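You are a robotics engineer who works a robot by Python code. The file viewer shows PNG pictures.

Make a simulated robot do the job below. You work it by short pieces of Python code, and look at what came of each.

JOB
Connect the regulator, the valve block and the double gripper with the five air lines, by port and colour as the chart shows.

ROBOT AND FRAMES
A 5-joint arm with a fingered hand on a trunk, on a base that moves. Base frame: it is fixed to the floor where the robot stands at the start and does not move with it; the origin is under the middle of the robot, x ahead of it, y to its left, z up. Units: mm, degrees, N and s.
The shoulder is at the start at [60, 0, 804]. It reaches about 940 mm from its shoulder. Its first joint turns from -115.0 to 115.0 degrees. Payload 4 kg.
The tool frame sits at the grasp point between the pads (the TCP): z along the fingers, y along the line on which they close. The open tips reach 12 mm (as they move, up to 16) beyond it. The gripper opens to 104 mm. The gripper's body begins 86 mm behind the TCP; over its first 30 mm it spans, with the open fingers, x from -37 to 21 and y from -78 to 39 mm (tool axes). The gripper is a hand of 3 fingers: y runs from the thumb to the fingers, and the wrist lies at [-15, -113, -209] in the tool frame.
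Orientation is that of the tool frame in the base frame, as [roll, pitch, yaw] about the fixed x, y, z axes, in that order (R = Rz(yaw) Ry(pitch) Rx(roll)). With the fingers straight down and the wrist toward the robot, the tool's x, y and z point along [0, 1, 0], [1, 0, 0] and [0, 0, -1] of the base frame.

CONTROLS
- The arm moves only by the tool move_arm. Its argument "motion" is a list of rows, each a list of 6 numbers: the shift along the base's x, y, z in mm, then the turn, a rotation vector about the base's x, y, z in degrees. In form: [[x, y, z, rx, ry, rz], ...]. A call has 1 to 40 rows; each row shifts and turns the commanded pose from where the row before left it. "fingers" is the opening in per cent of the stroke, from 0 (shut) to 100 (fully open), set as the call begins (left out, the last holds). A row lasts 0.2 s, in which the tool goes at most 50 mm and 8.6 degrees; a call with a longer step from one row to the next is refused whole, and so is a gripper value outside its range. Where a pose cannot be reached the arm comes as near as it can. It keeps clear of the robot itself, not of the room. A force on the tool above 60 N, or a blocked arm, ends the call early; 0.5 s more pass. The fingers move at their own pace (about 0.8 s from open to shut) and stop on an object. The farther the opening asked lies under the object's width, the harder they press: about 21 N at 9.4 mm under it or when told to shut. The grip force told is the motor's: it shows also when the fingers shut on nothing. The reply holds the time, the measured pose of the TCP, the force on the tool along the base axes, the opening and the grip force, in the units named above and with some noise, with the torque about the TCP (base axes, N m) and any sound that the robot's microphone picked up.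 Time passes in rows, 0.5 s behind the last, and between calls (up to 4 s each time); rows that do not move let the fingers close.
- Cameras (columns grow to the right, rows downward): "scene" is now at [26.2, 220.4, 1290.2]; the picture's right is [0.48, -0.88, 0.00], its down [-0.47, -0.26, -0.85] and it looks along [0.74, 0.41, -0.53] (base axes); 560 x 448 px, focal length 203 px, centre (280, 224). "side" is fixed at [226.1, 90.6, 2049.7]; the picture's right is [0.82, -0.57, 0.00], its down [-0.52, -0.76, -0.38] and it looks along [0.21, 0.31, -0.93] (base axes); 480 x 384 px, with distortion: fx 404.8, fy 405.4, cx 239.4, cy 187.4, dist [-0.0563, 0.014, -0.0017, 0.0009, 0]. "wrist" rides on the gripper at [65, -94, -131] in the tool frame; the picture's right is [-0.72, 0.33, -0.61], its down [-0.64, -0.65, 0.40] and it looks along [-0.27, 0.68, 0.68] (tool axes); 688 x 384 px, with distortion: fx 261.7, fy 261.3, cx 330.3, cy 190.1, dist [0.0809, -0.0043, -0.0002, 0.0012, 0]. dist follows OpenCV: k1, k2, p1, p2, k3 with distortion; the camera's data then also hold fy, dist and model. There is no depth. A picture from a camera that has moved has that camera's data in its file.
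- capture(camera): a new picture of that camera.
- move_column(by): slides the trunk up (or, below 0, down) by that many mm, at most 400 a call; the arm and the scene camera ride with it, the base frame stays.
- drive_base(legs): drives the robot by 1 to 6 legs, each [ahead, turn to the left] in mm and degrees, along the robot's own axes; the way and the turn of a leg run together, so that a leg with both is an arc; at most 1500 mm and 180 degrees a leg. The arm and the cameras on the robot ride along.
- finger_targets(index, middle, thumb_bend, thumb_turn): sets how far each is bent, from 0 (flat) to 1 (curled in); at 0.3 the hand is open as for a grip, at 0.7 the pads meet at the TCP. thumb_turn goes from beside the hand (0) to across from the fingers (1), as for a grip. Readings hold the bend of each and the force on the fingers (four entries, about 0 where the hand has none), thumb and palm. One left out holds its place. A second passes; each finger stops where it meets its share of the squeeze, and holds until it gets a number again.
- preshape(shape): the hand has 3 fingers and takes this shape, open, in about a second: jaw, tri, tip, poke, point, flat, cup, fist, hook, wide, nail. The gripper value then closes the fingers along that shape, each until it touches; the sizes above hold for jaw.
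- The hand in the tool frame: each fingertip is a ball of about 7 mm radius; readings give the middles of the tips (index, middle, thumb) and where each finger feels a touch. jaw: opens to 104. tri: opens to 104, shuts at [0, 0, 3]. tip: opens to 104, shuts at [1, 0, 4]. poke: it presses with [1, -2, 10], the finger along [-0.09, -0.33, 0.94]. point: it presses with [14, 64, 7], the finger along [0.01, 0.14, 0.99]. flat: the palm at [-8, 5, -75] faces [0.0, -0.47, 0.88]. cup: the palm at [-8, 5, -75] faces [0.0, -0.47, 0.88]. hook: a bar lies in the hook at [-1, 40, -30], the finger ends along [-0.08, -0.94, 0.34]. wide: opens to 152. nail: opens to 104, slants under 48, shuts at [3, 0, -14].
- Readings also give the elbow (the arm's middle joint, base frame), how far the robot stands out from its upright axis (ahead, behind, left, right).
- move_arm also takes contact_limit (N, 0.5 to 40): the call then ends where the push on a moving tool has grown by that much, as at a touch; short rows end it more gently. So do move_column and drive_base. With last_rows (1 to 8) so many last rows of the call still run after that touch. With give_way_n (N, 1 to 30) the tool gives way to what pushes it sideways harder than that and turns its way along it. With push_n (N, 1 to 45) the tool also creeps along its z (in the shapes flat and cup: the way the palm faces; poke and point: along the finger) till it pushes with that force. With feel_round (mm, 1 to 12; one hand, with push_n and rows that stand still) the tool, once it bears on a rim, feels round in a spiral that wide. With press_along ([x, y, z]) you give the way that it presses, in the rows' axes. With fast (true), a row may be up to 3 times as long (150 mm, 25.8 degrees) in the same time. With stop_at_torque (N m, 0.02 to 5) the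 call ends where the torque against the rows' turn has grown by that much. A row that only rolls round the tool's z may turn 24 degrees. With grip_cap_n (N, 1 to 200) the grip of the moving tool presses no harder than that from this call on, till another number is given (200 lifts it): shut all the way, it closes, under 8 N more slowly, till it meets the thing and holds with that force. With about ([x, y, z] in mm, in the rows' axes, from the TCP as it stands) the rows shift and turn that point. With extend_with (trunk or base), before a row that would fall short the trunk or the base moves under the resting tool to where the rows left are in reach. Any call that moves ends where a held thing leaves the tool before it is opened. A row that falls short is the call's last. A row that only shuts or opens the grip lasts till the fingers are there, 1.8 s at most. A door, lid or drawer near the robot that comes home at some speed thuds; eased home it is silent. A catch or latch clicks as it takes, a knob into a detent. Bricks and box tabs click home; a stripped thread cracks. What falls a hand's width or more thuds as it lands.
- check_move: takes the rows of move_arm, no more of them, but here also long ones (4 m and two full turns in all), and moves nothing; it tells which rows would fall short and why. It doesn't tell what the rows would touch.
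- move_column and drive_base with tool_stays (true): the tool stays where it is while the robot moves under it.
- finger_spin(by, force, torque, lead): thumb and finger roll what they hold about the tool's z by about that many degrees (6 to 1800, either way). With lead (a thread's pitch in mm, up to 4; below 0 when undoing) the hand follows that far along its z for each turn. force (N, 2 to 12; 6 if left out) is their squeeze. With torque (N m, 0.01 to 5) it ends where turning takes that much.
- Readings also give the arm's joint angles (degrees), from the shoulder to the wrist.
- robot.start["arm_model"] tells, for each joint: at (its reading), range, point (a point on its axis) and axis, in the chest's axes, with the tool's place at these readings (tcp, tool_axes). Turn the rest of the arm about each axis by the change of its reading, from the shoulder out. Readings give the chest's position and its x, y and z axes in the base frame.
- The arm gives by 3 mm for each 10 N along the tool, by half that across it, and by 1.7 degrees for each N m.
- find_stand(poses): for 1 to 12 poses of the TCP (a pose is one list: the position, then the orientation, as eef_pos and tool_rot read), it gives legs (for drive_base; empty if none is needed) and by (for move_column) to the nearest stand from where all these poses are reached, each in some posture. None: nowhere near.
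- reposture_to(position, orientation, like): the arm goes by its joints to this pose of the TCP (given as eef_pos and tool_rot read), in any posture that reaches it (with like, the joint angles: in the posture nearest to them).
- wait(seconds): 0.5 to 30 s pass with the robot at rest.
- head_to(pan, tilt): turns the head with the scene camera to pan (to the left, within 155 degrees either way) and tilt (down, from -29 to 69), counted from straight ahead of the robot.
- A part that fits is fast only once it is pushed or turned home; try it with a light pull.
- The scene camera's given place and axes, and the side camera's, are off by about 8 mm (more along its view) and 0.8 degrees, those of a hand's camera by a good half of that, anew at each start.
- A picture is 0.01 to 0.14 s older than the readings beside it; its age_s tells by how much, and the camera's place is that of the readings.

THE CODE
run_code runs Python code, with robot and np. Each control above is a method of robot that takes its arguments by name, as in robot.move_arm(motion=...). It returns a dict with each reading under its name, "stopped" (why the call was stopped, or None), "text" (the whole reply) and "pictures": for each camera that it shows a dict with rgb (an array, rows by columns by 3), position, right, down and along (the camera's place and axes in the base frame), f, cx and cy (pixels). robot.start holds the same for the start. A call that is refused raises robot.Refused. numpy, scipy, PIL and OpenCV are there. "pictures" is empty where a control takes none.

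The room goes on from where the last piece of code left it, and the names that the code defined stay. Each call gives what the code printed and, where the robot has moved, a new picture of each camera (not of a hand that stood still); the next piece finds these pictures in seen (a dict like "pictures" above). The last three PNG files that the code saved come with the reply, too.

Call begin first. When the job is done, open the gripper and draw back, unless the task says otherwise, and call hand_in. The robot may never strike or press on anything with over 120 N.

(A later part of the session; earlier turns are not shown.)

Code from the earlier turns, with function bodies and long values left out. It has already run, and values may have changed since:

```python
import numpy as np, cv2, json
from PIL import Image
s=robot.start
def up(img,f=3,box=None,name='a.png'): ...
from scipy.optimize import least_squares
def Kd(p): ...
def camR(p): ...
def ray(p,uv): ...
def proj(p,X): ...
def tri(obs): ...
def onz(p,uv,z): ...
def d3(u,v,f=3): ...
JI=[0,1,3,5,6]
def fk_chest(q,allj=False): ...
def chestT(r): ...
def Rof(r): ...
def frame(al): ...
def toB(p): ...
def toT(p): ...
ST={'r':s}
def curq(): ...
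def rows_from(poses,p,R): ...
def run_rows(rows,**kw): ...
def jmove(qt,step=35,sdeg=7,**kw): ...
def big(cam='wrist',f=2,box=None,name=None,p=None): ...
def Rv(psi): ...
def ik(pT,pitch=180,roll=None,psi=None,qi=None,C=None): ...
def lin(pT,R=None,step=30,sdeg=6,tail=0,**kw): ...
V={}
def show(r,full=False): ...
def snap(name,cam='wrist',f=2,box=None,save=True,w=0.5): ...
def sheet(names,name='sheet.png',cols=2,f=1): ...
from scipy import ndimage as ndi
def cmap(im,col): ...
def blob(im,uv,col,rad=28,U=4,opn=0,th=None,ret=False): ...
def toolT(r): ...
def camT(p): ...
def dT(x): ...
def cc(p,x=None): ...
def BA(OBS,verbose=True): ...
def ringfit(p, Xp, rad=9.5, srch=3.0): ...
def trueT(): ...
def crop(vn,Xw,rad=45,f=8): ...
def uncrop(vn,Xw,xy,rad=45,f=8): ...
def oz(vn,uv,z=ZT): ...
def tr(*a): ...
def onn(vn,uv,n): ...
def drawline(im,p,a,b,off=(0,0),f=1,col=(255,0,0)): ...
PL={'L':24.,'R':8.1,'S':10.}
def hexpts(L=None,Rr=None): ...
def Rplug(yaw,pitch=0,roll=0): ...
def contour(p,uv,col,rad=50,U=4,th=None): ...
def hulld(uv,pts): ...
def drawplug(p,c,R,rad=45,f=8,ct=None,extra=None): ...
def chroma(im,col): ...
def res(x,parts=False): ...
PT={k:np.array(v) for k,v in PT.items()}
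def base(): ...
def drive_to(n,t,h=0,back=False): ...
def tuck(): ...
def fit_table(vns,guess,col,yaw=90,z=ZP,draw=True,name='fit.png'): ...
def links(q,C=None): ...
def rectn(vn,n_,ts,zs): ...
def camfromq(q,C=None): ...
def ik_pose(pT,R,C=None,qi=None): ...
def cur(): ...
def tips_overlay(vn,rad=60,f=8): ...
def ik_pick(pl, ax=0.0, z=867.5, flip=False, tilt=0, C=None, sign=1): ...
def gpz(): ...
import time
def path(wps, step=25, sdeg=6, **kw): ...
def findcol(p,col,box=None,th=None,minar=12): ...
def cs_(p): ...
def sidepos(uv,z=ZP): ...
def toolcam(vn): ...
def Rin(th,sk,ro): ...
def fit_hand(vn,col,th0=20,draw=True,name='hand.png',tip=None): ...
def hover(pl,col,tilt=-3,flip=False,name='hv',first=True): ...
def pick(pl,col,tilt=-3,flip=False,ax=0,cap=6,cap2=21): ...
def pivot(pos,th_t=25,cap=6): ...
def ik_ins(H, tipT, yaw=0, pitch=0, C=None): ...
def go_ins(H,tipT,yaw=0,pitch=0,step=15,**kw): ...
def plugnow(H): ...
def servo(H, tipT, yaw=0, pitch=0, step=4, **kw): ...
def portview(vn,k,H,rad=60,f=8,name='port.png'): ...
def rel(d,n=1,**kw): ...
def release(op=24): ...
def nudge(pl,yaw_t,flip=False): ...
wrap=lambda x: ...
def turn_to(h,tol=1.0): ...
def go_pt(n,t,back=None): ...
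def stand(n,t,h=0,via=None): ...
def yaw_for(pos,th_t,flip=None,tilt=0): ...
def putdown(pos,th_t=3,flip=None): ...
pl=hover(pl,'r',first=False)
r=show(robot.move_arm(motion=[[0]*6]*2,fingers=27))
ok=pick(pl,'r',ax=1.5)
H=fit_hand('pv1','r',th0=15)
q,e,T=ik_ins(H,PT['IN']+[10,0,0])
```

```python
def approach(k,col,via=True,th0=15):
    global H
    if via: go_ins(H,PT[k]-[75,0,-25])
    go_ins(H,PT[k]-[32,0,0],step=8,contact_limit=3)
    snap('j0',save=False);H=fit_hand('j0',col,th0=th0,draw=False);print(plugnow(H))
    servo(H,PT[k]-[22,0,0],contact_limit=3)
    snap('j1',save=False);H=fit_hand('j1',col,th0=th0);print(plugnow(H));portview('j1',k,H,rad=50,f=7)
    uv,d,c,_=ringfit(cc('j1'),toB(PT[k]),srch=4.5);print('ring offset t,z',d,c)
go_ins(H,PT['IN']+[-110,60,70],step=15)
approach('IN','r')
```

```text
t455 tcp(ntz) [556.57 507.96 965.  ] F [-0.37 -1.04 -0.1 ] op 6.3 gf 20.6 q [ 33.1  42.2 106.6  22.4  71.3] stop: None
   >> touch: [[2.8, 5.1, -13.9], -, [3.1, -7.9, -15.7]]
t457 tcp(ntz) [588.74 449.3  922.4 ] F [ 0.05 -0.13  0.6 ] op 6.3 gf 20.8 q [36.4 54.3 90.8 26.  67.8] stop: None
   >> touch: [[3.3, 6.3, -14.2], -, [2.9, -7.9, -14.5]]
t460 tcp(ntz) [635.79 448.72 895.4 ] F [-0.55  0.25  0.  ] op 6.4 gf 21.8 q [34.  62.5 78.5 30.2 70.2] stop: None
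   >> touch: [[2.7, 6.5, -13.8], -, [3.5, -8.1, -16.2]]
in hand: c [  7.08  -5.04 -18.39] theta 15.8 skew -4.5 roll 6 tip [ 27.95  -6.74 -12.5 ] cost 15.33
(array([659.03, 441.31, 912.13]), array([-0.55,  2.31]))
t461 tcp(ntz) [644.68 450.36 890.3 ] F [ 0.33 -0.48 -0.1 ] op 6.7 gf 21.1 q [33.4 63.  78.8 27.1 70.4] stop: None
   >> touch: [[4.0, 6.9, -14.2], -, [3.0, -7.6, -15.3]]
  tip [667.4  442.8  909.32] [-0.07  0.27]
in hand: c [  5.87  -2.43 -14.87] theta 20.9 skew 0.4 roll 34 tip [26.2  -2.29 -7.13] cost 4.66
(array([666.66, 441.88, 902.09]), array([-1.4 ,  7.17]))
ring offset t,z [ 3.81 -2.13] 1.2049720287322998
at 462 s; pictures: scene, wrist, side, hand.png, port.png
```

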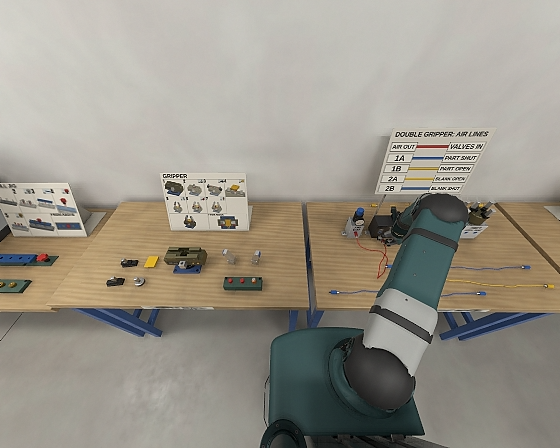

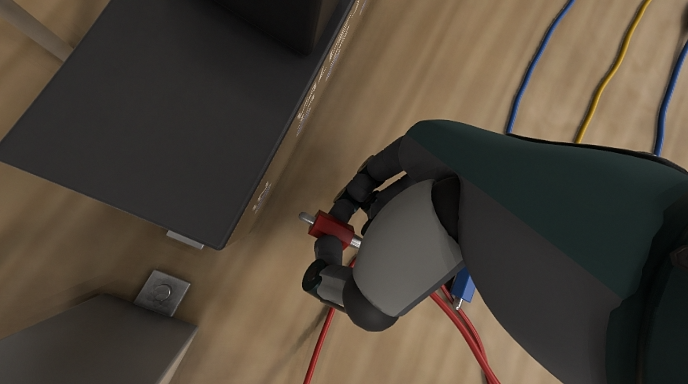

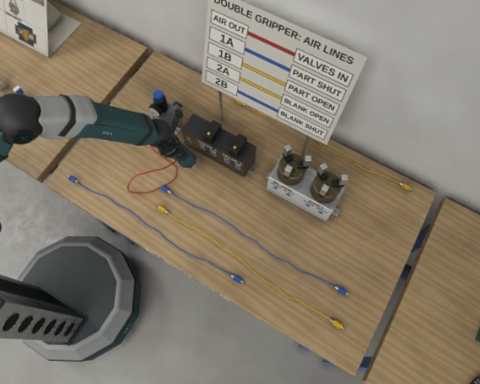

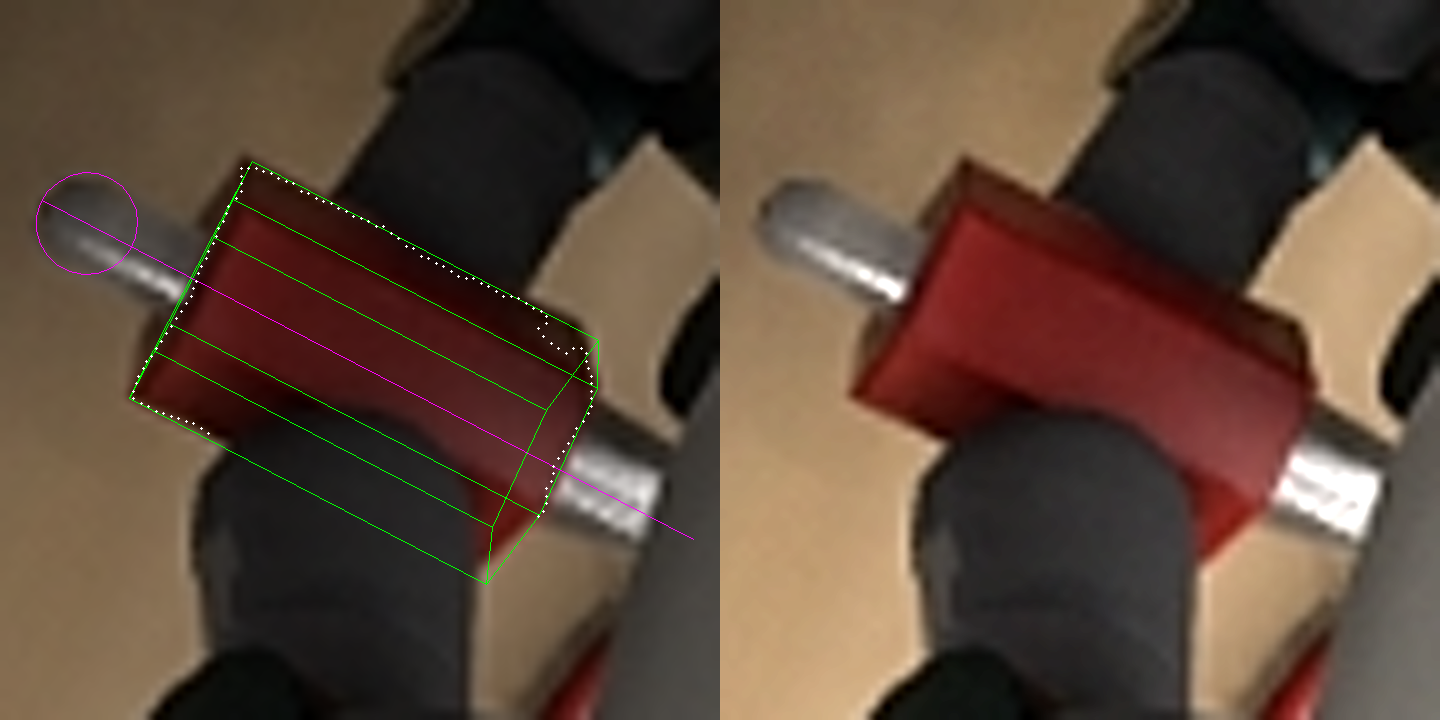

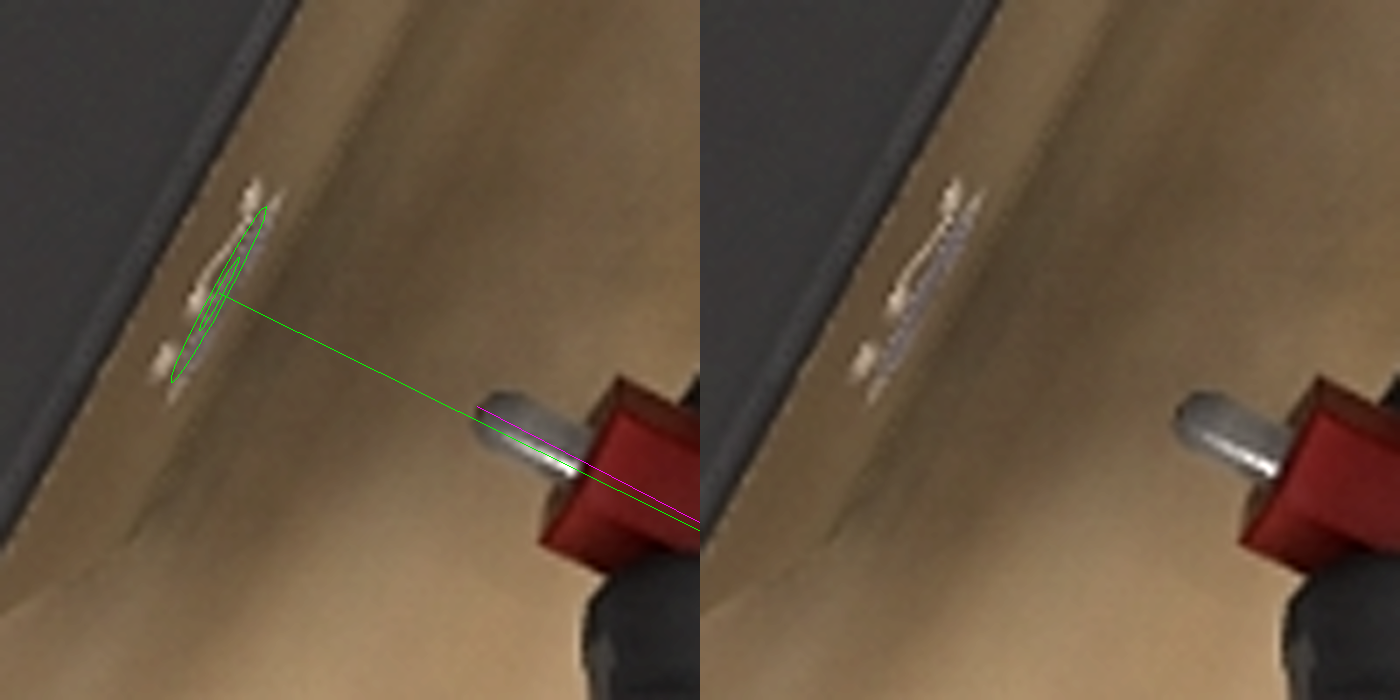

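```python
PL['rs']=2.75
def fastproj(p):
    R=camR(p);o=np.array(p['position']);K,d=Kd(p)
    def f(P):
        Xc=(P-o)@R;x=Xc[:,0]/Xc[:,2];y=Xc[:,1]/Xc[:,2];r2=x*x+y*y;k=1+d[0]*r2+d[1]*r2*r2
        xd=x*k+2*d[2]*x*y+d[3]*(r2+2*x*x);yd=y*k+d[2]*(r2+2*y*y)+2*d[3]*x*y
        return np.c_[K[0,0]*xd+K[0,2],K[1,1]*yd+K[1,2]]
    return f
def model_edges(c,R,o,dims):
    L,Rr,S,rs=dims;P=c+hexpts(L,Rr)@R.T;a=R[:,0];A=[];B=[];W=[];ST_=[]
    an=np.radians(np.arange(6)*60+30);N=np.c_[np.zeros(6),np.cos(an),np.sin(an)]@R.T
    vis=[(o-P[i])@N[i]>0 for i in range(6)];fv=(o-P[0])@a>0;rv=(o-P[6])@a<0
    for i in range(6):
        j=(i+1)%6
        if vis[i] or vis[i-1]: A.append(P[i]);B.append(P[i+6]);W.append(1.);ST_.append(0)
        if vis[i] or fv: A.append(P[i]);B.append(P[j]);W.append(.6);ST_.append(0 if vis[i] else 1)
        if vis[i] or rv: A.append(P[i+6]);B.append(P[j+6]);W.append(.6);ST_.append(0)
    tc=c+a*(L/2+S-rs);w=(tc-o)/np.linalg.norm(tc-o);e1=np.cross(w,a);e1/=np.linalg.norm(e1);e2=np.cross(e1,w)
    for sgn in(1,-1): A.append(c+a*(L/2+1.5)+sgn*rs*e1);B.append(tc+sgn*rs*e1);W.append(.5);ST_.append(0)
    an=np.linspace(0,np.pi,5);Q=tc+rs*(np.outer(np.cos(an),e1)+np.outer(np.sin(an),e2))
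    for i in range(4): A.append(Q[i]);B.append(Q[i+1]);W.append(.12);ST_.append(0)
    return np.array(A),np.array(B),np.array(W),np.array(ST_)
def edge_scorer(p,cen,occ):
    pr=fastproj(p);u,v=np.round(pr(cen[None])[0]).astype(int);rad=50;U=3
    sub=cv2.copyMakeBorder(p['rgb'],60,60,60,60,cv2.BORDER_REPLICATE)[v+60-rad:v+60+rad,u+60-rad:u+60+rad].astype(np.float32)
    y=cv2.cvtColor(sub/255,cv2.COLOR_RGB2YCrCb)*255
    ch=[np.log(y[...,0]+12),y[...,1]/70,y[...,2]/70]
    G=[]
    for c_ in ch:
        b=cv2.GaussianBlur(cv2.resize(c_,None,fx=U,fy=U,interpolation=cv2.INTER_CUBIC),(0,0),1.3);G.append((np.gradient(b,axis=1)*U,np.gradient(b,axis=0)*U))
    Jxx=sum(g[0]**2 for g in G);Jxy=sum(g[0]*g[1] for g in G);Jyy=sum(g[1]**2 for g in G)
    tt=(np.arange(12)+.5)/12;o=np.array(p['position'])
    def score(c,R,dims,ret=False):
        A,B,W,S_=model_edges(c,R,o,dims);a=pr(A);b=pr(B);d=b-a;n=np.c_[-d[:,1],d[:,0]];n/=np.linalg.norm(n,axis=1)[:,None]+1e-9
        Q=a[:,None]+d[:,None]*tt[None,:,None];xy=((Q-[u-rad,v-rad]+.5)*U-.5).reshape(-1,2)[:,::-1].T
        f=lambda J:ndi.map_coordinates(J,xy,order=1,mode='nearest').reshape(len(A),-1)
        g=np.sqrt(np.maximum(f(Jxx)*n[:,:1]**2+2*f(Jxy)*n[:,:1]*n[:,1:]+f(Jyy)*n[:,1:]**2,0))
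        w=np.ones_like(g)*W[:,None]
        for (cu,cv_,rr) in occ: w*=np.linalg.norm(Q-[cu,cv_],axis=2)>rr
        if ret: return Q,w
        return (w*np.sqrt(np.minimum(g,.35))).sum()/w.sum()
    return score
def fit_hand2(vn,H0=None,col='r',draw=True,name='hand.png',free=False,seed=0):
    p=toolcam(vn);ft=np.array(V[vn]['r']['fingertips']);ymid=-2.3
    x0=(H0 or fit_hand(vn,col,draw=False))['x'].copy()
    occ=[(328.5,250,17),(326,268,17),(385,255,32)]
    sc=edge_scorer(p,x0[:3],occ);d0=(PL['L'],PL['R'],PL['S'],PL['rs'])
    def cost(x):
        dims=d0 if not free else x[6:10]
        return -sc(x[:3],Rin(*x[3:6]),dims)+.003*((x[1]-ymid)/1.0)**2+.002*((x[4]+3)/5)**2
    rng=np.random.default_rng(seed);sd=np.r_[.6,.5,.6,3,3,5,[.3,.15,.3,.1] if free else []];m=np.r_[x0,d0 if free else []];Cv=np.diag(sd**2)
    for it in range(22):
        Xs=rng.multivariate_normal(m,Cv,90);cs=np.array([cost(x) for x in Xs]);E=Xs[cs.argsort()[:14]];Cv=.45*Cv+.55*((E-m).T@(E-m))/len(E);m=E.mean(0)
    x=m;R=Rin(*x[3:6]);dims=d0 if not free else x[6:10]
    H={'c':x[:3],'a':R[:,0],'tip':x[:3]+R[:,0]*(dims[0]/2+dims[2]),'x':x[:6],'cost':cost(x)}
    print(vn,'c',x[:3],'theta %.1f skew %.1f roll %.0f'%tuple(x[3:6]),'tip',H['tip'],'score %.3f'%-H['cost'],x[6:])
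    u,v=np.round(proj(p,x[:3])[0]).astype(int);b=cv2.resize(p['rgb'][v-33:v+33,u-36:u+30],None,fx=8,fy=8,interpolation=cv2.INTER_CUBIC);b=np.clip(b*1.6,0,255).astype(np.uint8)
    Q,w=sc(x[:3],R,dims,True)
    for q in Q[w>0]: cv2.circle(b,tuple(map(int,np.round((q-[u-36,v-33]+.5)*8-.5))),1,(0,255,0),-1)
    H['img']=b
    if draw: Image.fromarray(b).save(name)
    return H
Hp=fit_hand('pv1','r',draw=False);t0=time.time()
ims=[]
for vn in('pv1','j0','j1'):
    for fr in(False,True):
        h=fit_hand2(vn,Hp,draw=False,free=fr,seed=int(fr));ims.append(h['img'])
print(time.time()-t0)
sheet([ims[i] for i in(0,2,4,1,3,5)],'hand.png',cols=3)
```

```text
in hand: c [  5.76  -2.4  -14.79] theta 13.9 skew -6.3 roll 38 tip [26.74 -4.79 -9.58] cost 4.38
pv1 c [  5.73  -2.06 -14.47] theta 17.4 skew -4.5 roll 37 tip [26.43 -3.76 -8.01] score 0.462 []
pv1 c [  5.85  -2.23 -14.75] theta 17.3 skew -4.8 roll 37 tip [26.33 -4.04 -8.37] score 0.464 [23.53  7.88  9.76  2.63]
j0 c [  6.19  -2.16 -14.7 ] theta 17.7 skew -3.1 roll 30 tip [26.88 -3.34 -8.09] score 0.477 []
j0 c [  6.59  -2.32 -15.17] theta 17.0 skew -4.0 roll 29 tip [26.75 -3.8  -9.02] score 0.480 [23.37  7.77  9.45  2.65]
j1 c [  6.14  -2.01 -14.46] theta 17.4 skew -3.1 roll 31 tip [26.86 -3.2  -7.97] score 0.482 []
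j1 c [  6.49  -2.32 -15.36] theta 17.1 skew -4.1 roll 30 tip [26.94 -3.85 -9.07] score 0.486 [23.66  7.58  9.62  2.58]
11.98551344871521
at 462 s; pictures: hand.png
```

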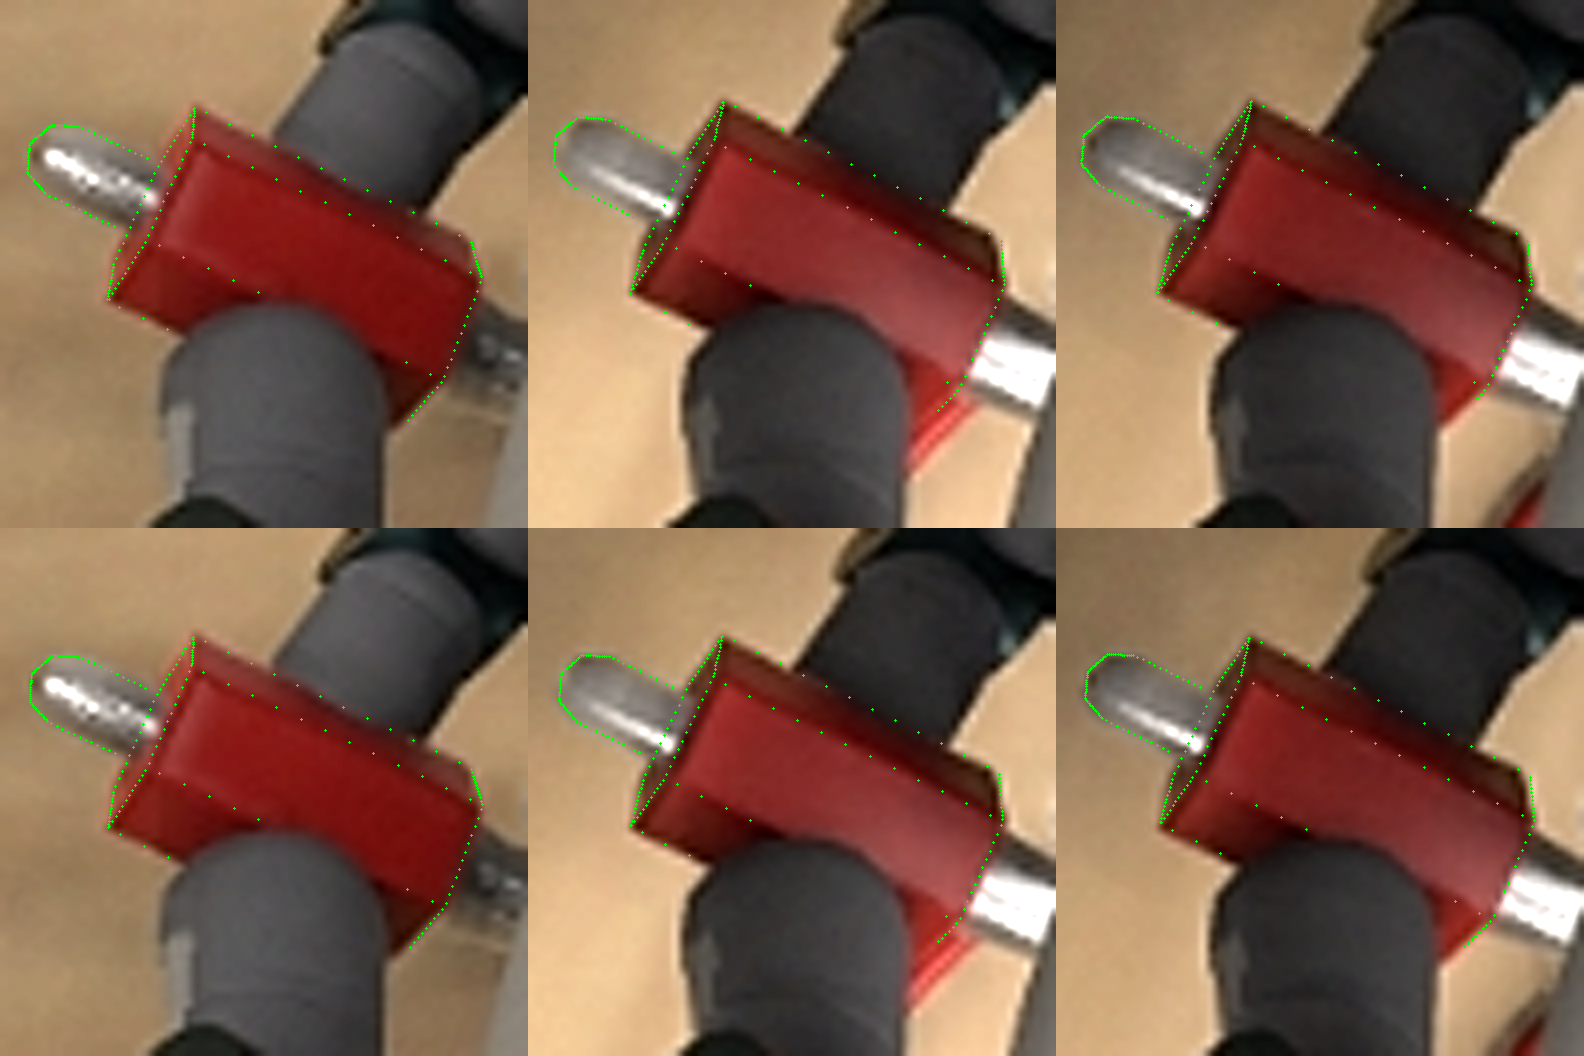

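```python
PL.update(L=23.5,R=7.8,S=9.65,rs=2.62)
H=fit_hand2('j1',Hp,draw=False)
def lineup(k,off=(0,0)):
    global H
    tg=PT[k]+[0,off[0],off[1]]
    servo(H,tg-[14,0,0],contact_limit=3)
    snap('j1',save=False);H=fit_hand2('j1',H,draw=False);print(plugnow(H))
    portview('j1',k,H,rad=40,f=7)
    servo(H,tg-[7,0,0],step=2.5,contact_limit=3)
    t,a=plugnow(H);d=tg-t
    r=rel([4,d[1],d[2]],3,contact_limit=3)
def touch(k):
    r=rel([10,0,0],12,contact_limit=4);t,a=plugnow(H);print('depth',t[0]-PT[k][0],'lateral',t[1:]-PT[k][1:]);return t[0]-PT[k][0]
def press(k,fmax=17):
    for i in range(10):
        r=rel([3,0,0],4,contact_limit=9);f=toT(r['contact_force'])
        if 'snap' in r['text'] or 'click' in r['text']: return True
        if -f[0]>fmax or np.hypot(f[1],f[2])>7: return False
        if plugnow(H)[0][0]-PT[k][0]>14: return False
    return False
def pulltest():
    r=rel([1.5,0,0],3,contact_limit=6)
    for i in range(12):
        f=toT(ST['r']['contact_force'])[0]
        r=rel([-3 if f<-3 else -1.5,0,0],2)
        if toT(r['contact_force'])[0]>3.5: break
    ok=toT(r['contact_force'])[0]>3.5;print('HOLDS' if ok else 'NOT HELD')
    rel([3.5,0,0],3);return ok
lineup('IN')
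d=touch('IN')
if d>1.5: print(press('IN'))
snap('j4',save=False,w=0);Image.fromarray(cv2.resize(V['j4']['rgb'][170:300,260:390],None,fx=6,fy=6,interpolation=cv2.INTER_CUBIC)).save('in.png')
```

```text
j1 c [  6.44  -2.28 -15.05] theta 17.2 skew -3.5 roll 29 tip [26.84 -3.57 -8.73] score 0.486 []
t463 tcp(ntz) [653.58 449.14 896.9 ] F [-0.1   0.27 -0.3 ] op 6.3 gf 21.7 q [33.  62.3 79.5 24.7 70.5] stop: None
   >> touch: [[3.8, 6.5, -14.5], -, [2.9, -8.5, -15.3]]
  tip [675.77 443.02 910.09] [0.04 0.08]
j1 c [  6.8   -2.26 -14.88] theta 17.2 skew -3.3 roll 30 tip [27.21 -3.49 -8.55] score 0.503 []
(array([676.23, 443.07, 909.68]), array([-0.07,  0.23]))
t464 tcp(ntz) [658.95 449.09 896.5 ] F [0.01 0.98 0.2 ] op 6.3 gf 21.3 q [32.7 62.9 78.  25.7 70.7] stop: None
   >> touch: [[4.4, 5.8, -13.2], -, [3.1, -8.2, -15.2]]
  tip [683.11 441.8  910.35] [-0.03  0.15]
t465 tcp(ntz) [665.37 451.32 898.1 ] F [-0.17 -0.14 -0.2 ] op 6.3 gf 21.0 q [32.4 63.2 77.3 26.1 71. ] stop: None
   >> touch: [[4.0, 6.0, -14.5], -, [2.5, -7.6, -14.7]]
  tip [686.77 445.16 911.86] [-0.08  0.21] tq [ 0.01  0.02 -0.01]
t467 tcp(ntz) [669.24 450.64 894.5 ] F [-2.44 -0.75 -0.2 ] op 5.9 gf 20.9 q [32.1 64.  75.8 26.7 71.4] stop: stopped in row 9: the force on the tool changed by as much as was asked; the commanded pose now lies on the row's line, as far along as the tool got
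   >> touch: [[3.2, 5.8, -13.9], -, [3.1, -7.6, -15.0]]
   >> stopped in row 9: the force on the tool changed by as much as was asked; the commanded pose now lies on the row's line, as far along as the tool got
  tip [692.09 444.14 910.51] [-0.03  0.07] tq [ 0.04 -0.02 -0.02]
depth 2.8852821435478972 lateral [0.94 0.21]
t468 tcp(ntz) [671.3  450.58 895.7 ] F [-5.23 -1.56 -1.  ] op 5.9 gf 21.1 q [31.9 64.2 75.3 27.2 71.7] stop: None
   >> touch: [[3.8, 5.9, -13.6], -, [3.2, -7.9, -15.0]]
  tip [693.07 445.36 909.7 ] [-0.22  0.2 ] tq [ 0.04 -0.05 -0.1 ]
t470 tcp(ntz) [672.75 451.34 895.9 ] F [-7.65 -1.33 -1.6 ] op 5.9 gf 20.9 q [31.9 64.2 75.3 26.6 71.6] stop: None
   >> touch: [[4.3, 5.7, -14.1], -, [3.1, -7.7, -14.6]]
  tip [694.19 445.16 909.92] [-0.12 -0.23] tq [ 0.03 -0.07 -0.1 ]
t471 tcp(ntz) [673.31 451.85 894.5 ] F [-13.5   -3.05  -0.7 ] op 6.4 gf 21.1 q [31.8 64.5 74.8 26.9 71.9] stop: None
   >> touch: [[4.1, 5.8, -13.7], -, [1.7, -7.8, -15.0]]
  tip [695.56 443.89 909.7 ] [-0.2  -0.18] tq [ 0.03 -0.13 -0.13]
t472 tcp(ntz) [675.92 451.54 894.7 ] F [-17.54  -3.94  -0.9 ] op 6.5 gf 21.3 q [31.7 64.9 74.  27.4 72. ] stop: None
   >> touch: [[4.8, 6.6, -14.0], -, [0.7, -6.7, -14.9]]
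  tip [698.96 445.6  909.88] [-0.25 -0.24] tq [ 0.05 -0.19 -0.17]
False
at 472 s; pictures: scene, wrist, side, port.png, in.png
```

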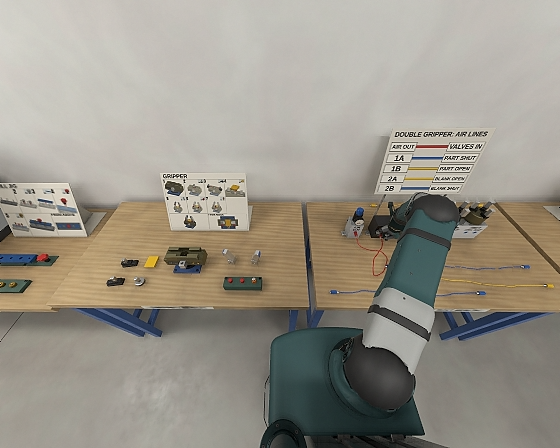

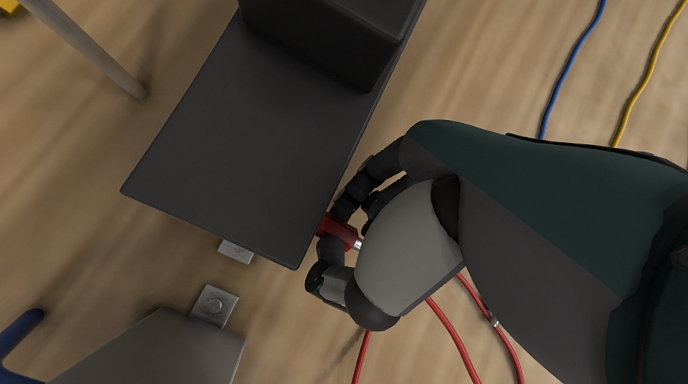

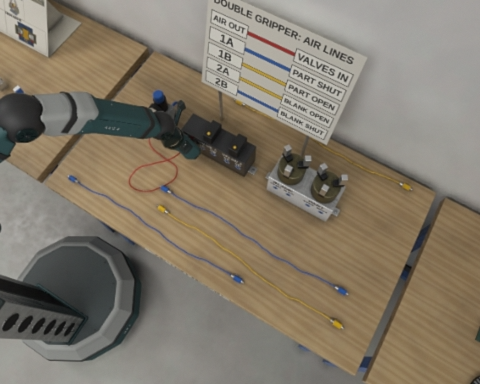

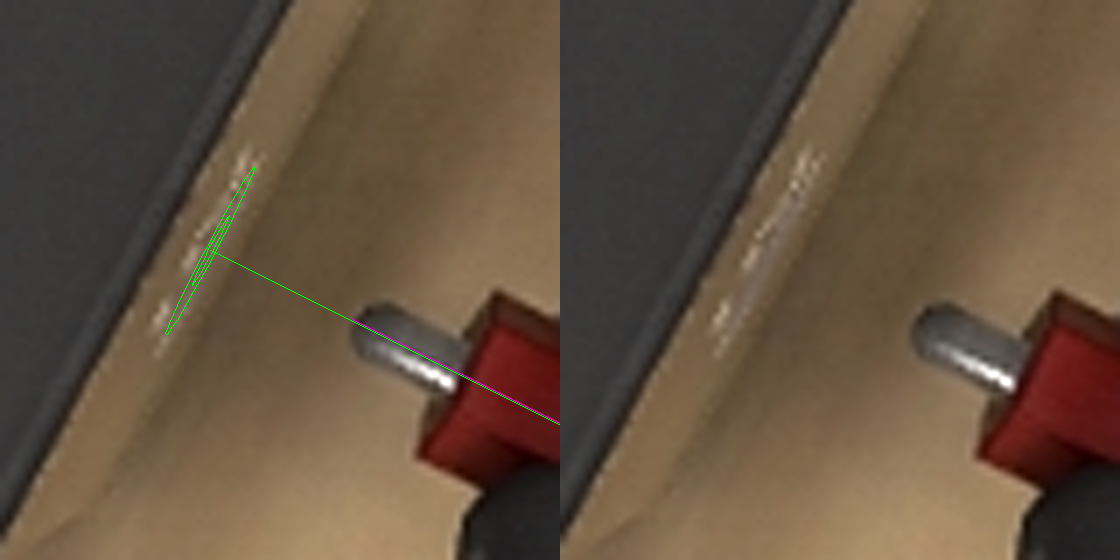

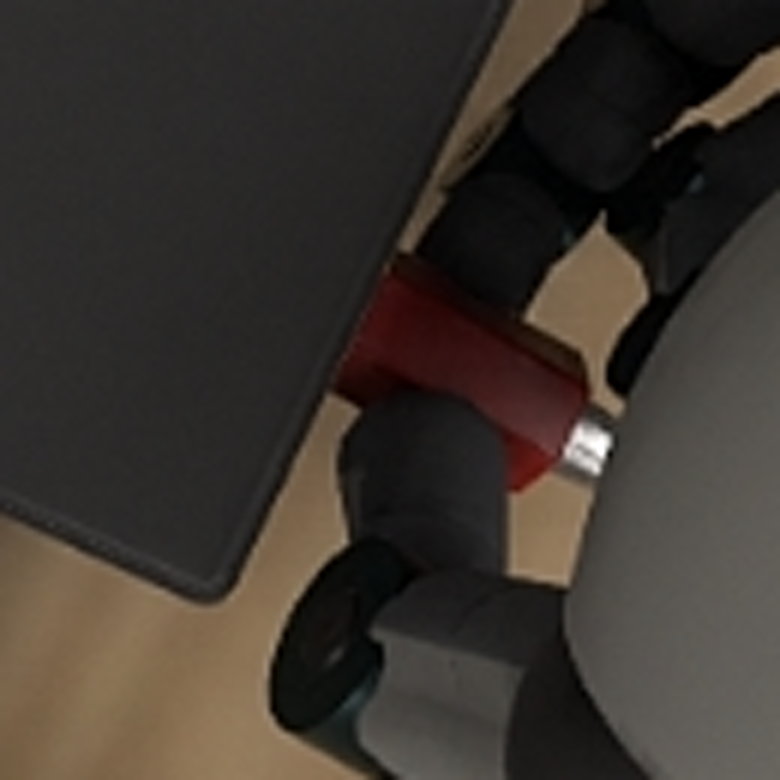

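```python
r=rel([0,-3,0],3)
if 'snap' not in r['text']:
    r=rel([1.5,-1.0 if toT(r['contact_force'])[1]<-1.5 else 0,0],3)
snap('j4',save=False,w=0);Image.fromarray(cv2.resize(V['j4']['rgb'][170:300,260:390],None,fx=6,fy=6,interpolation=cv2.INTER_CUBIC)).save('in.png')
```

```text
t473 tcp(ntz) [679.57 449.42 896.9 ] F [-8.45  1.02  0.  ] op 6.5 gf 21.4 q [31.7 65.1 73.4 27.8 71.7] stop: None
   >> touch: [[3.5, 5.8, -14.3], -, [2.0, -8.5, -15.0]]
   >> heard: snap
  tip [702.55 443.4  909.51] [ 0.01 -0.26] tq [ 0.02 -0.08 -0.05]
at 473 s; pictures: scene, wrist, side, in.png
```

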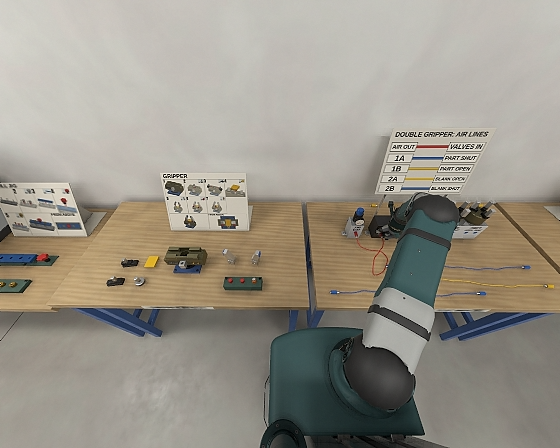

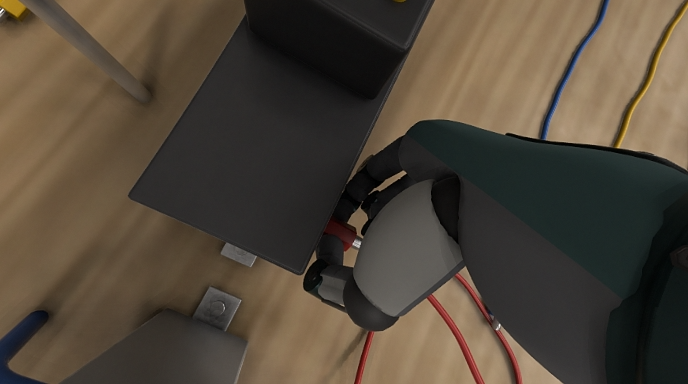

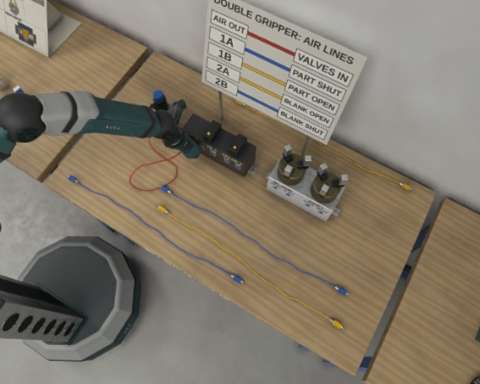

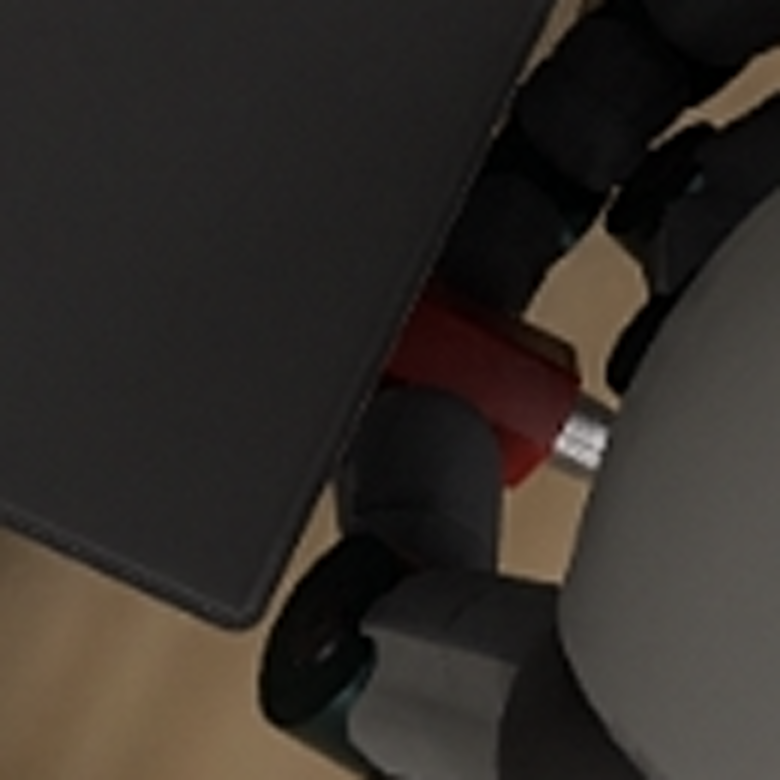

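```python
def rel(d,n=1,quiet=False,**kw):
    r=robot.move_arm(motion=[list(map(float,np.r_[toB(d)/n,0,0,0]))]*n,**kw);ST['r']=r
    hs=[l for l in r['text'].split('\n') if l.startswith('heard')]
    print('  rel',np.round(d,1),'tip',plugnow(H)[0],'F',toT(r['contact_force']),'gf',r['gripper_force'],'STOP' if r['stopped'] else '',hs);return r
def show(r,full=False):
    ST['r']=r
    if full: print(r['text']);return r
    ex=[l for l in r['text'].split('\n') if l.split(':')[0] not in s and l.strip() and not l.startswith(('joints allow','mean force','stopped in'))]
    print('t%.0f'%r['clock'],'tcp',toT(r['eef_pos']).round(0),'F',toT(r['contact_force']).round(1),'op',r['opening'],'gf',r['gripper_force'],'q',np.array(r['joint angles'])[JI].round(0),(r['stopped'] or '')[:70],' | '.join(ex))
    return r
pulltest()
release()
path([(560,560,1050,160,20)])
snap('k0');snap('sd','side',f=4,box=(40,60,310,260),w=0)
```

```text
rel [1.5 0.  0. ] tip [702.98 442.78 909.31] F [-11.04   3.52   1.2 ] gf 21.2  []
  rel [-3  0  0] tip [701.98 442.82 911.31] F [-6.59  0.27  0.9 ] gf 21.0  []
  rel [-3  0  0] tip [699.44 442.34 910.83] F [-2.    2.13  1.4 ] gf 21.3  []
  rel [-1.5  0.   0. ] tip [698.93 442.23 911.34] F [ 1.45  2.2  -0.9 ] gf 20.9  []
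  rel [-1.5  0.   0. ] tip [699.73 442.31 912.53] F [ 5.74  2.43 -2.  ] gf 21.3  []
HOLDS
  rel [3.5 0.  0. ] tip [699.42 443.02 910.44] F [-1.83  3.92  1.3 ] gf 21.3  []
t479 tcp [678. 449. 896.] F [-0.   0.4  0.9] op 25.5 gf 0.1 q [32. 65. 74. 27. 71.]  
t481 tcp [664. 433. 921.] F [-0.1  0.4  0.4] op 25.4 gf 0.1 q [34. 61. 77. 28. 70.]  
t483 tcp [612. 435. 960.] F [-0.3 -0.5  0.8] op 25.4 gf 0.2 q [36. 51. 91. 25. 70.]  
t486 tcp [ 560.  558. 1049.] F [-0.4  0.4 -0.5] op 25.4 gf 0.0 q [ 26.  28. 114.  18.  20.]
at 486 s; pictures: scene, wrist, side, k0.png, sd.png
```

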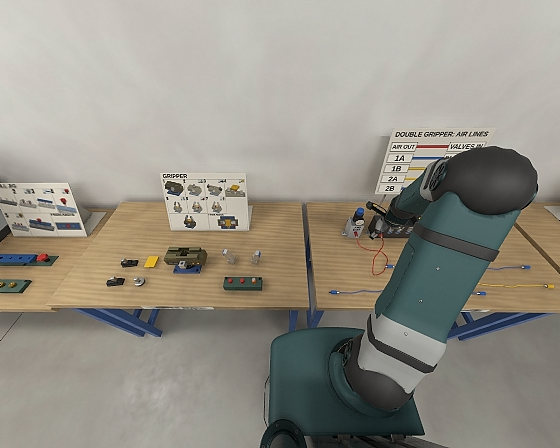

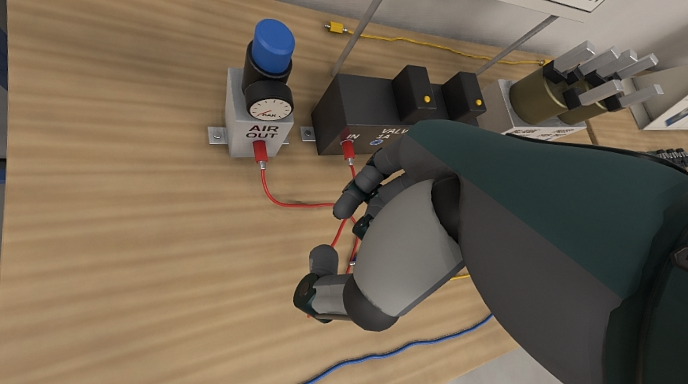

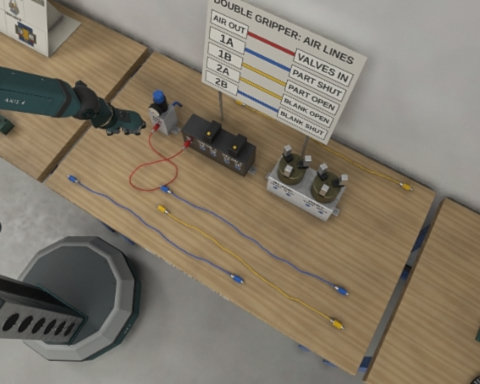

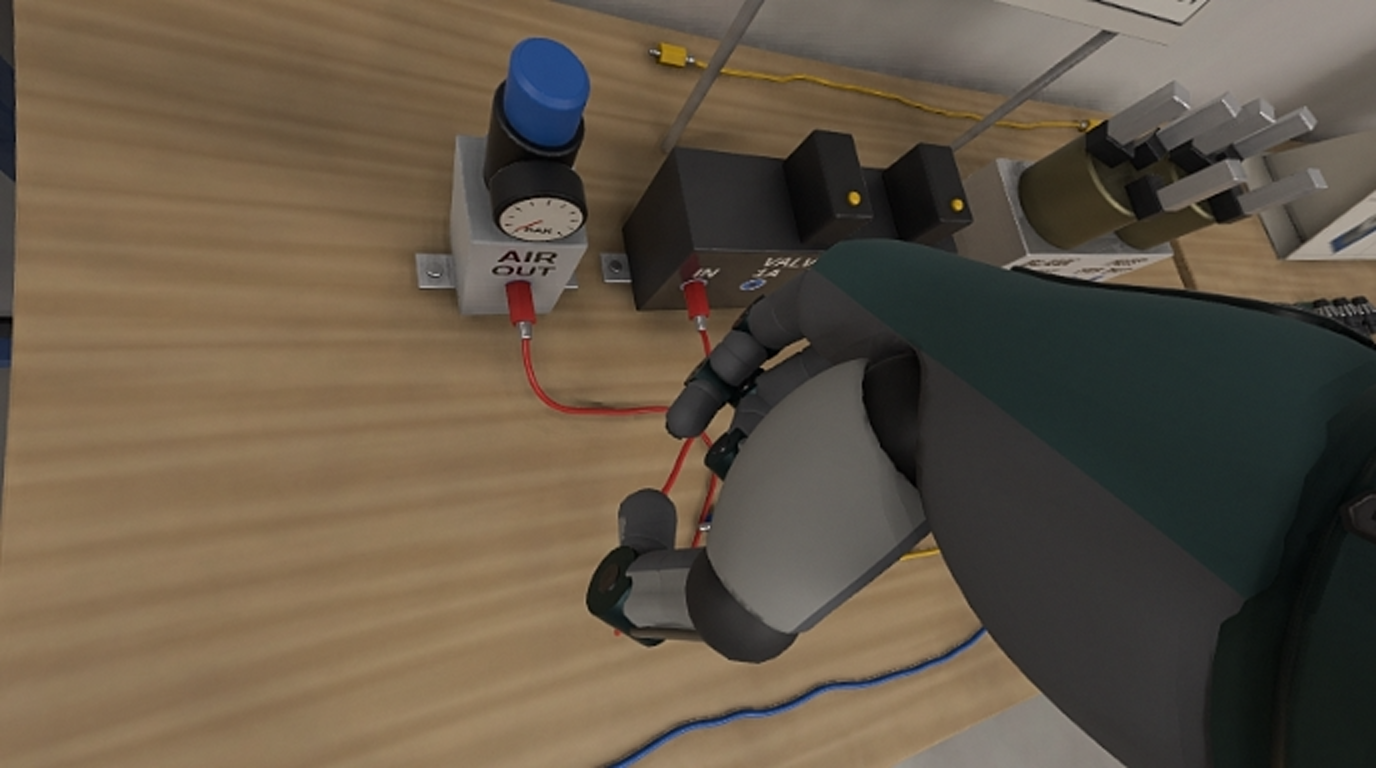

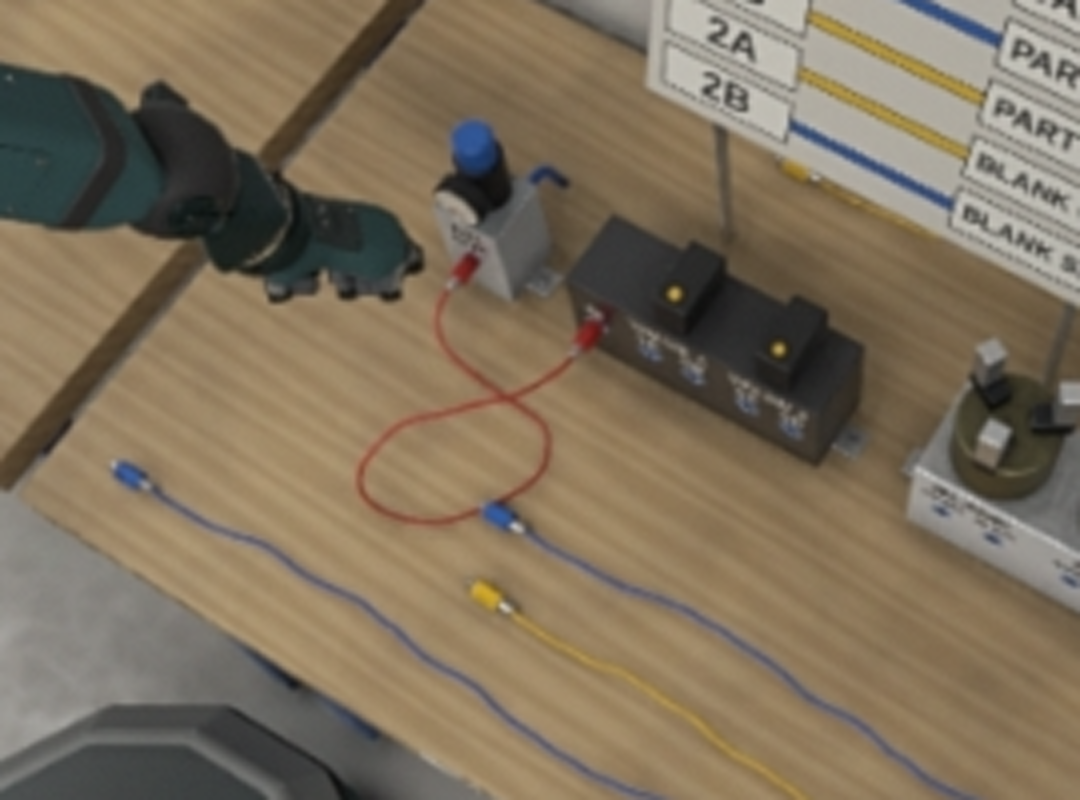

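```python
jmove([0,15,115,50,0])
ST['r']=robot.drive_base(legs=[[-30,0]])
stand(35,385)
pl=hover([524.6,431.5,90],'b')
print(ik_pick(pl,tilt=-3)[:3])
```

```text
t488 tcp [ 484.  772. 1139.] F [-0.2 -0.6 -0.1] op 25.5 gf 0.1 q [ -0.  14. 116.  50.   0.]  
base [  36.36  388.76    0.57 1255.3 ]
plan q [ -2.47  54.36 127.05 -35.51   3.81] theta 2.1 err 0.0
t504 tcp [522. 407. 936.] F [-0.6  0.4  0.1] op 25.5 gf 0.0 q [  0.  38. 134. -26.   4.]  
t506 tcp [526. 407. 884.] F [-0.1  1.  -0.1] op 25.5 gf 0.1 q [  0.  49. 130. -32.   4.]  
plug [524.36 429.84  89.82] med res 0.50
(array([ -2.18,  54.38, 126.77, -35.2 ,   3.67]), np.float64(2.060321773751629), array([ 0.,  0., -0.,  0., -0.]))
at 507 s; pictures: scene, wrist, side, fit.png
```

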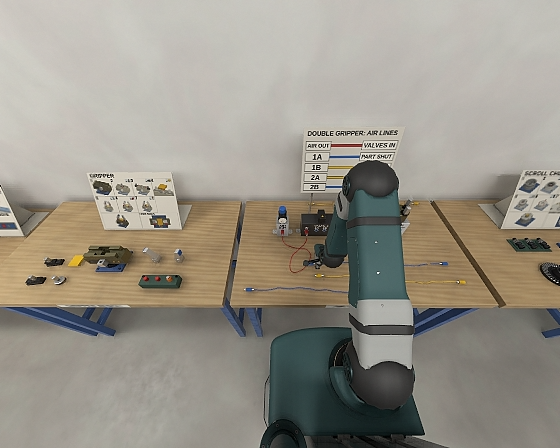

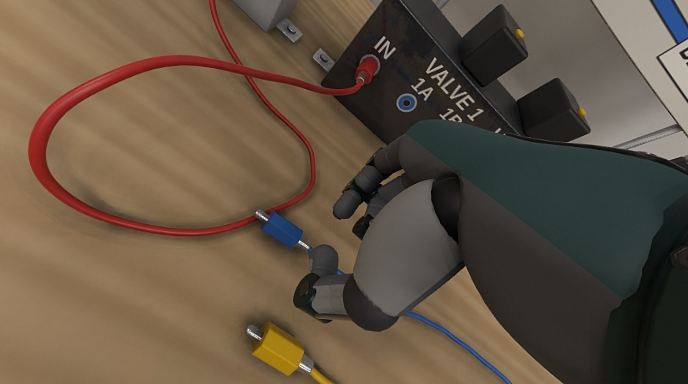

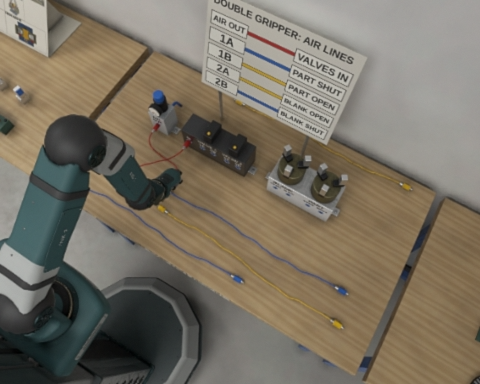

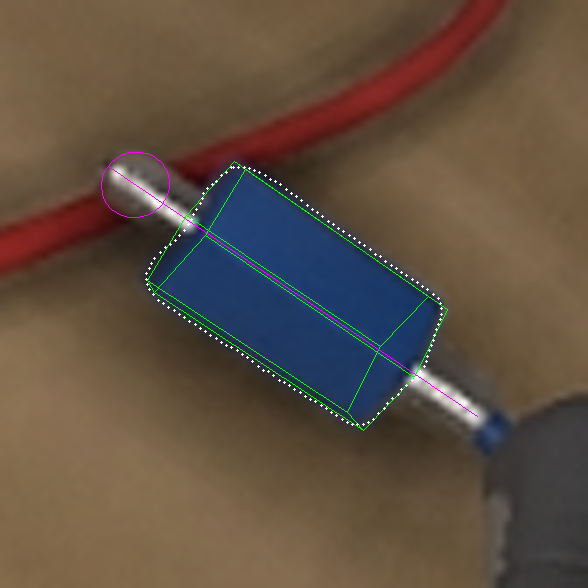

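```python
for uv in((240,223),(262,215),(283,208),(300,198),(312,183),(313,160)): print(oz('hv',uv,862.3))
```

```text
[514.61 454.3  862.3 ]
[527.51 445.48 862.3 ]
[541.2  435.59 862.3 ]
[556.98 428.11 862.3 ]
[576.   425.23 862.3 ]
[596.9  433.81 862.3 ]
at 507 s; pictures: none, as the robot has not moved
```

```python
show(robot.move_arm(motion=[[0]*6]*2,fingers=24))
ok=pick(pl,'b',ax=2.5)
if ok: H=fit_hand('pk2','b',th0=3,draw=False);H=fit_hand2('pk2',H)
```

```text
t507 tcp [526. 407. 884.] F [ 0.4 -0.1  0. ] op 25.5 gf 0.2 q [  0.  49. 130. -32.   4.]  
theta 1.8 err 0.0
t509 tcp [523. 426. 867.] F [ 0.5  0.3 -0.4] op 25.5 gf 0.0 q [ -2.  52. 128. -34.   4.]  
t510 tcp [522. 426. 865.] F [-0.2 -0.6  0.6] op 25.5 gf 0.1 q [ -2.  52. 128. -34.   4.]  
t512 tcp [525. 425. 854.] F [ 0.7 -0.1  1.1] op 24.8 gf 0.1 q [ -2.  54. 127. -36.   4.] stopped in row 11: the force on the tool changed by as much as was ask 
touch at [523.76 426.15 869.39] xy err [-0.6 -1.2]
t515 tcp [523. 425. 855.] F [ 1.7 -0.1  2.5] op 10.3 gf 6.0 q [ -2.  54. 127. -36.   4.]  touch: [[3.1, 6.5, -14.4], -, [2.0, -9.9, -13.5]]
[523.51 426.24 868.76]
t516 tcp [523. 425. 863.] F [0.1 0.6 0.7] op 10.0 gf 5.8 q [ -2.  53. 128. -35.   4.]  touch: [[2.8, 5.6, -14.3], -, [2.2, -9.3, -12.6]]
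t516 tcp [523. 425. 862.] F [-0.1 -0.6  0.2] op 8.6 gf 20.8 q [ -2.  53. 128. -35.   4.]  touch: [[2.7, 5.6, -12.8], -, [2.4, -9.3, -14.5]]
t517 tcp [523. 425. 883.] F [-0.1  0.4 -0.6] op 8.2 gf 20.9 q [ -2.  49. 130. -33.   4.]  touch: [[2.9, 5.8, -13.4], -, [3.1, -9.0, -14.1]]
[18.5, 0.0, 0.0, 0.0, 17.9, 0.1]
in hand: c [  7.61  -2.61 -12.66] theta 1.3 skew -2.9 roll 10 tip [ 28.98  -3.68 -12.18] cost 8.79
pk2 c [  7.72  -2.48 -12.07] theta 3.0 skew -1.6 roll -13 tip [ 29.08  -3.08 -10.96] score 0.458 []
at 518 s; pictures: scene, wrist, side, tips.png, hand.png
```

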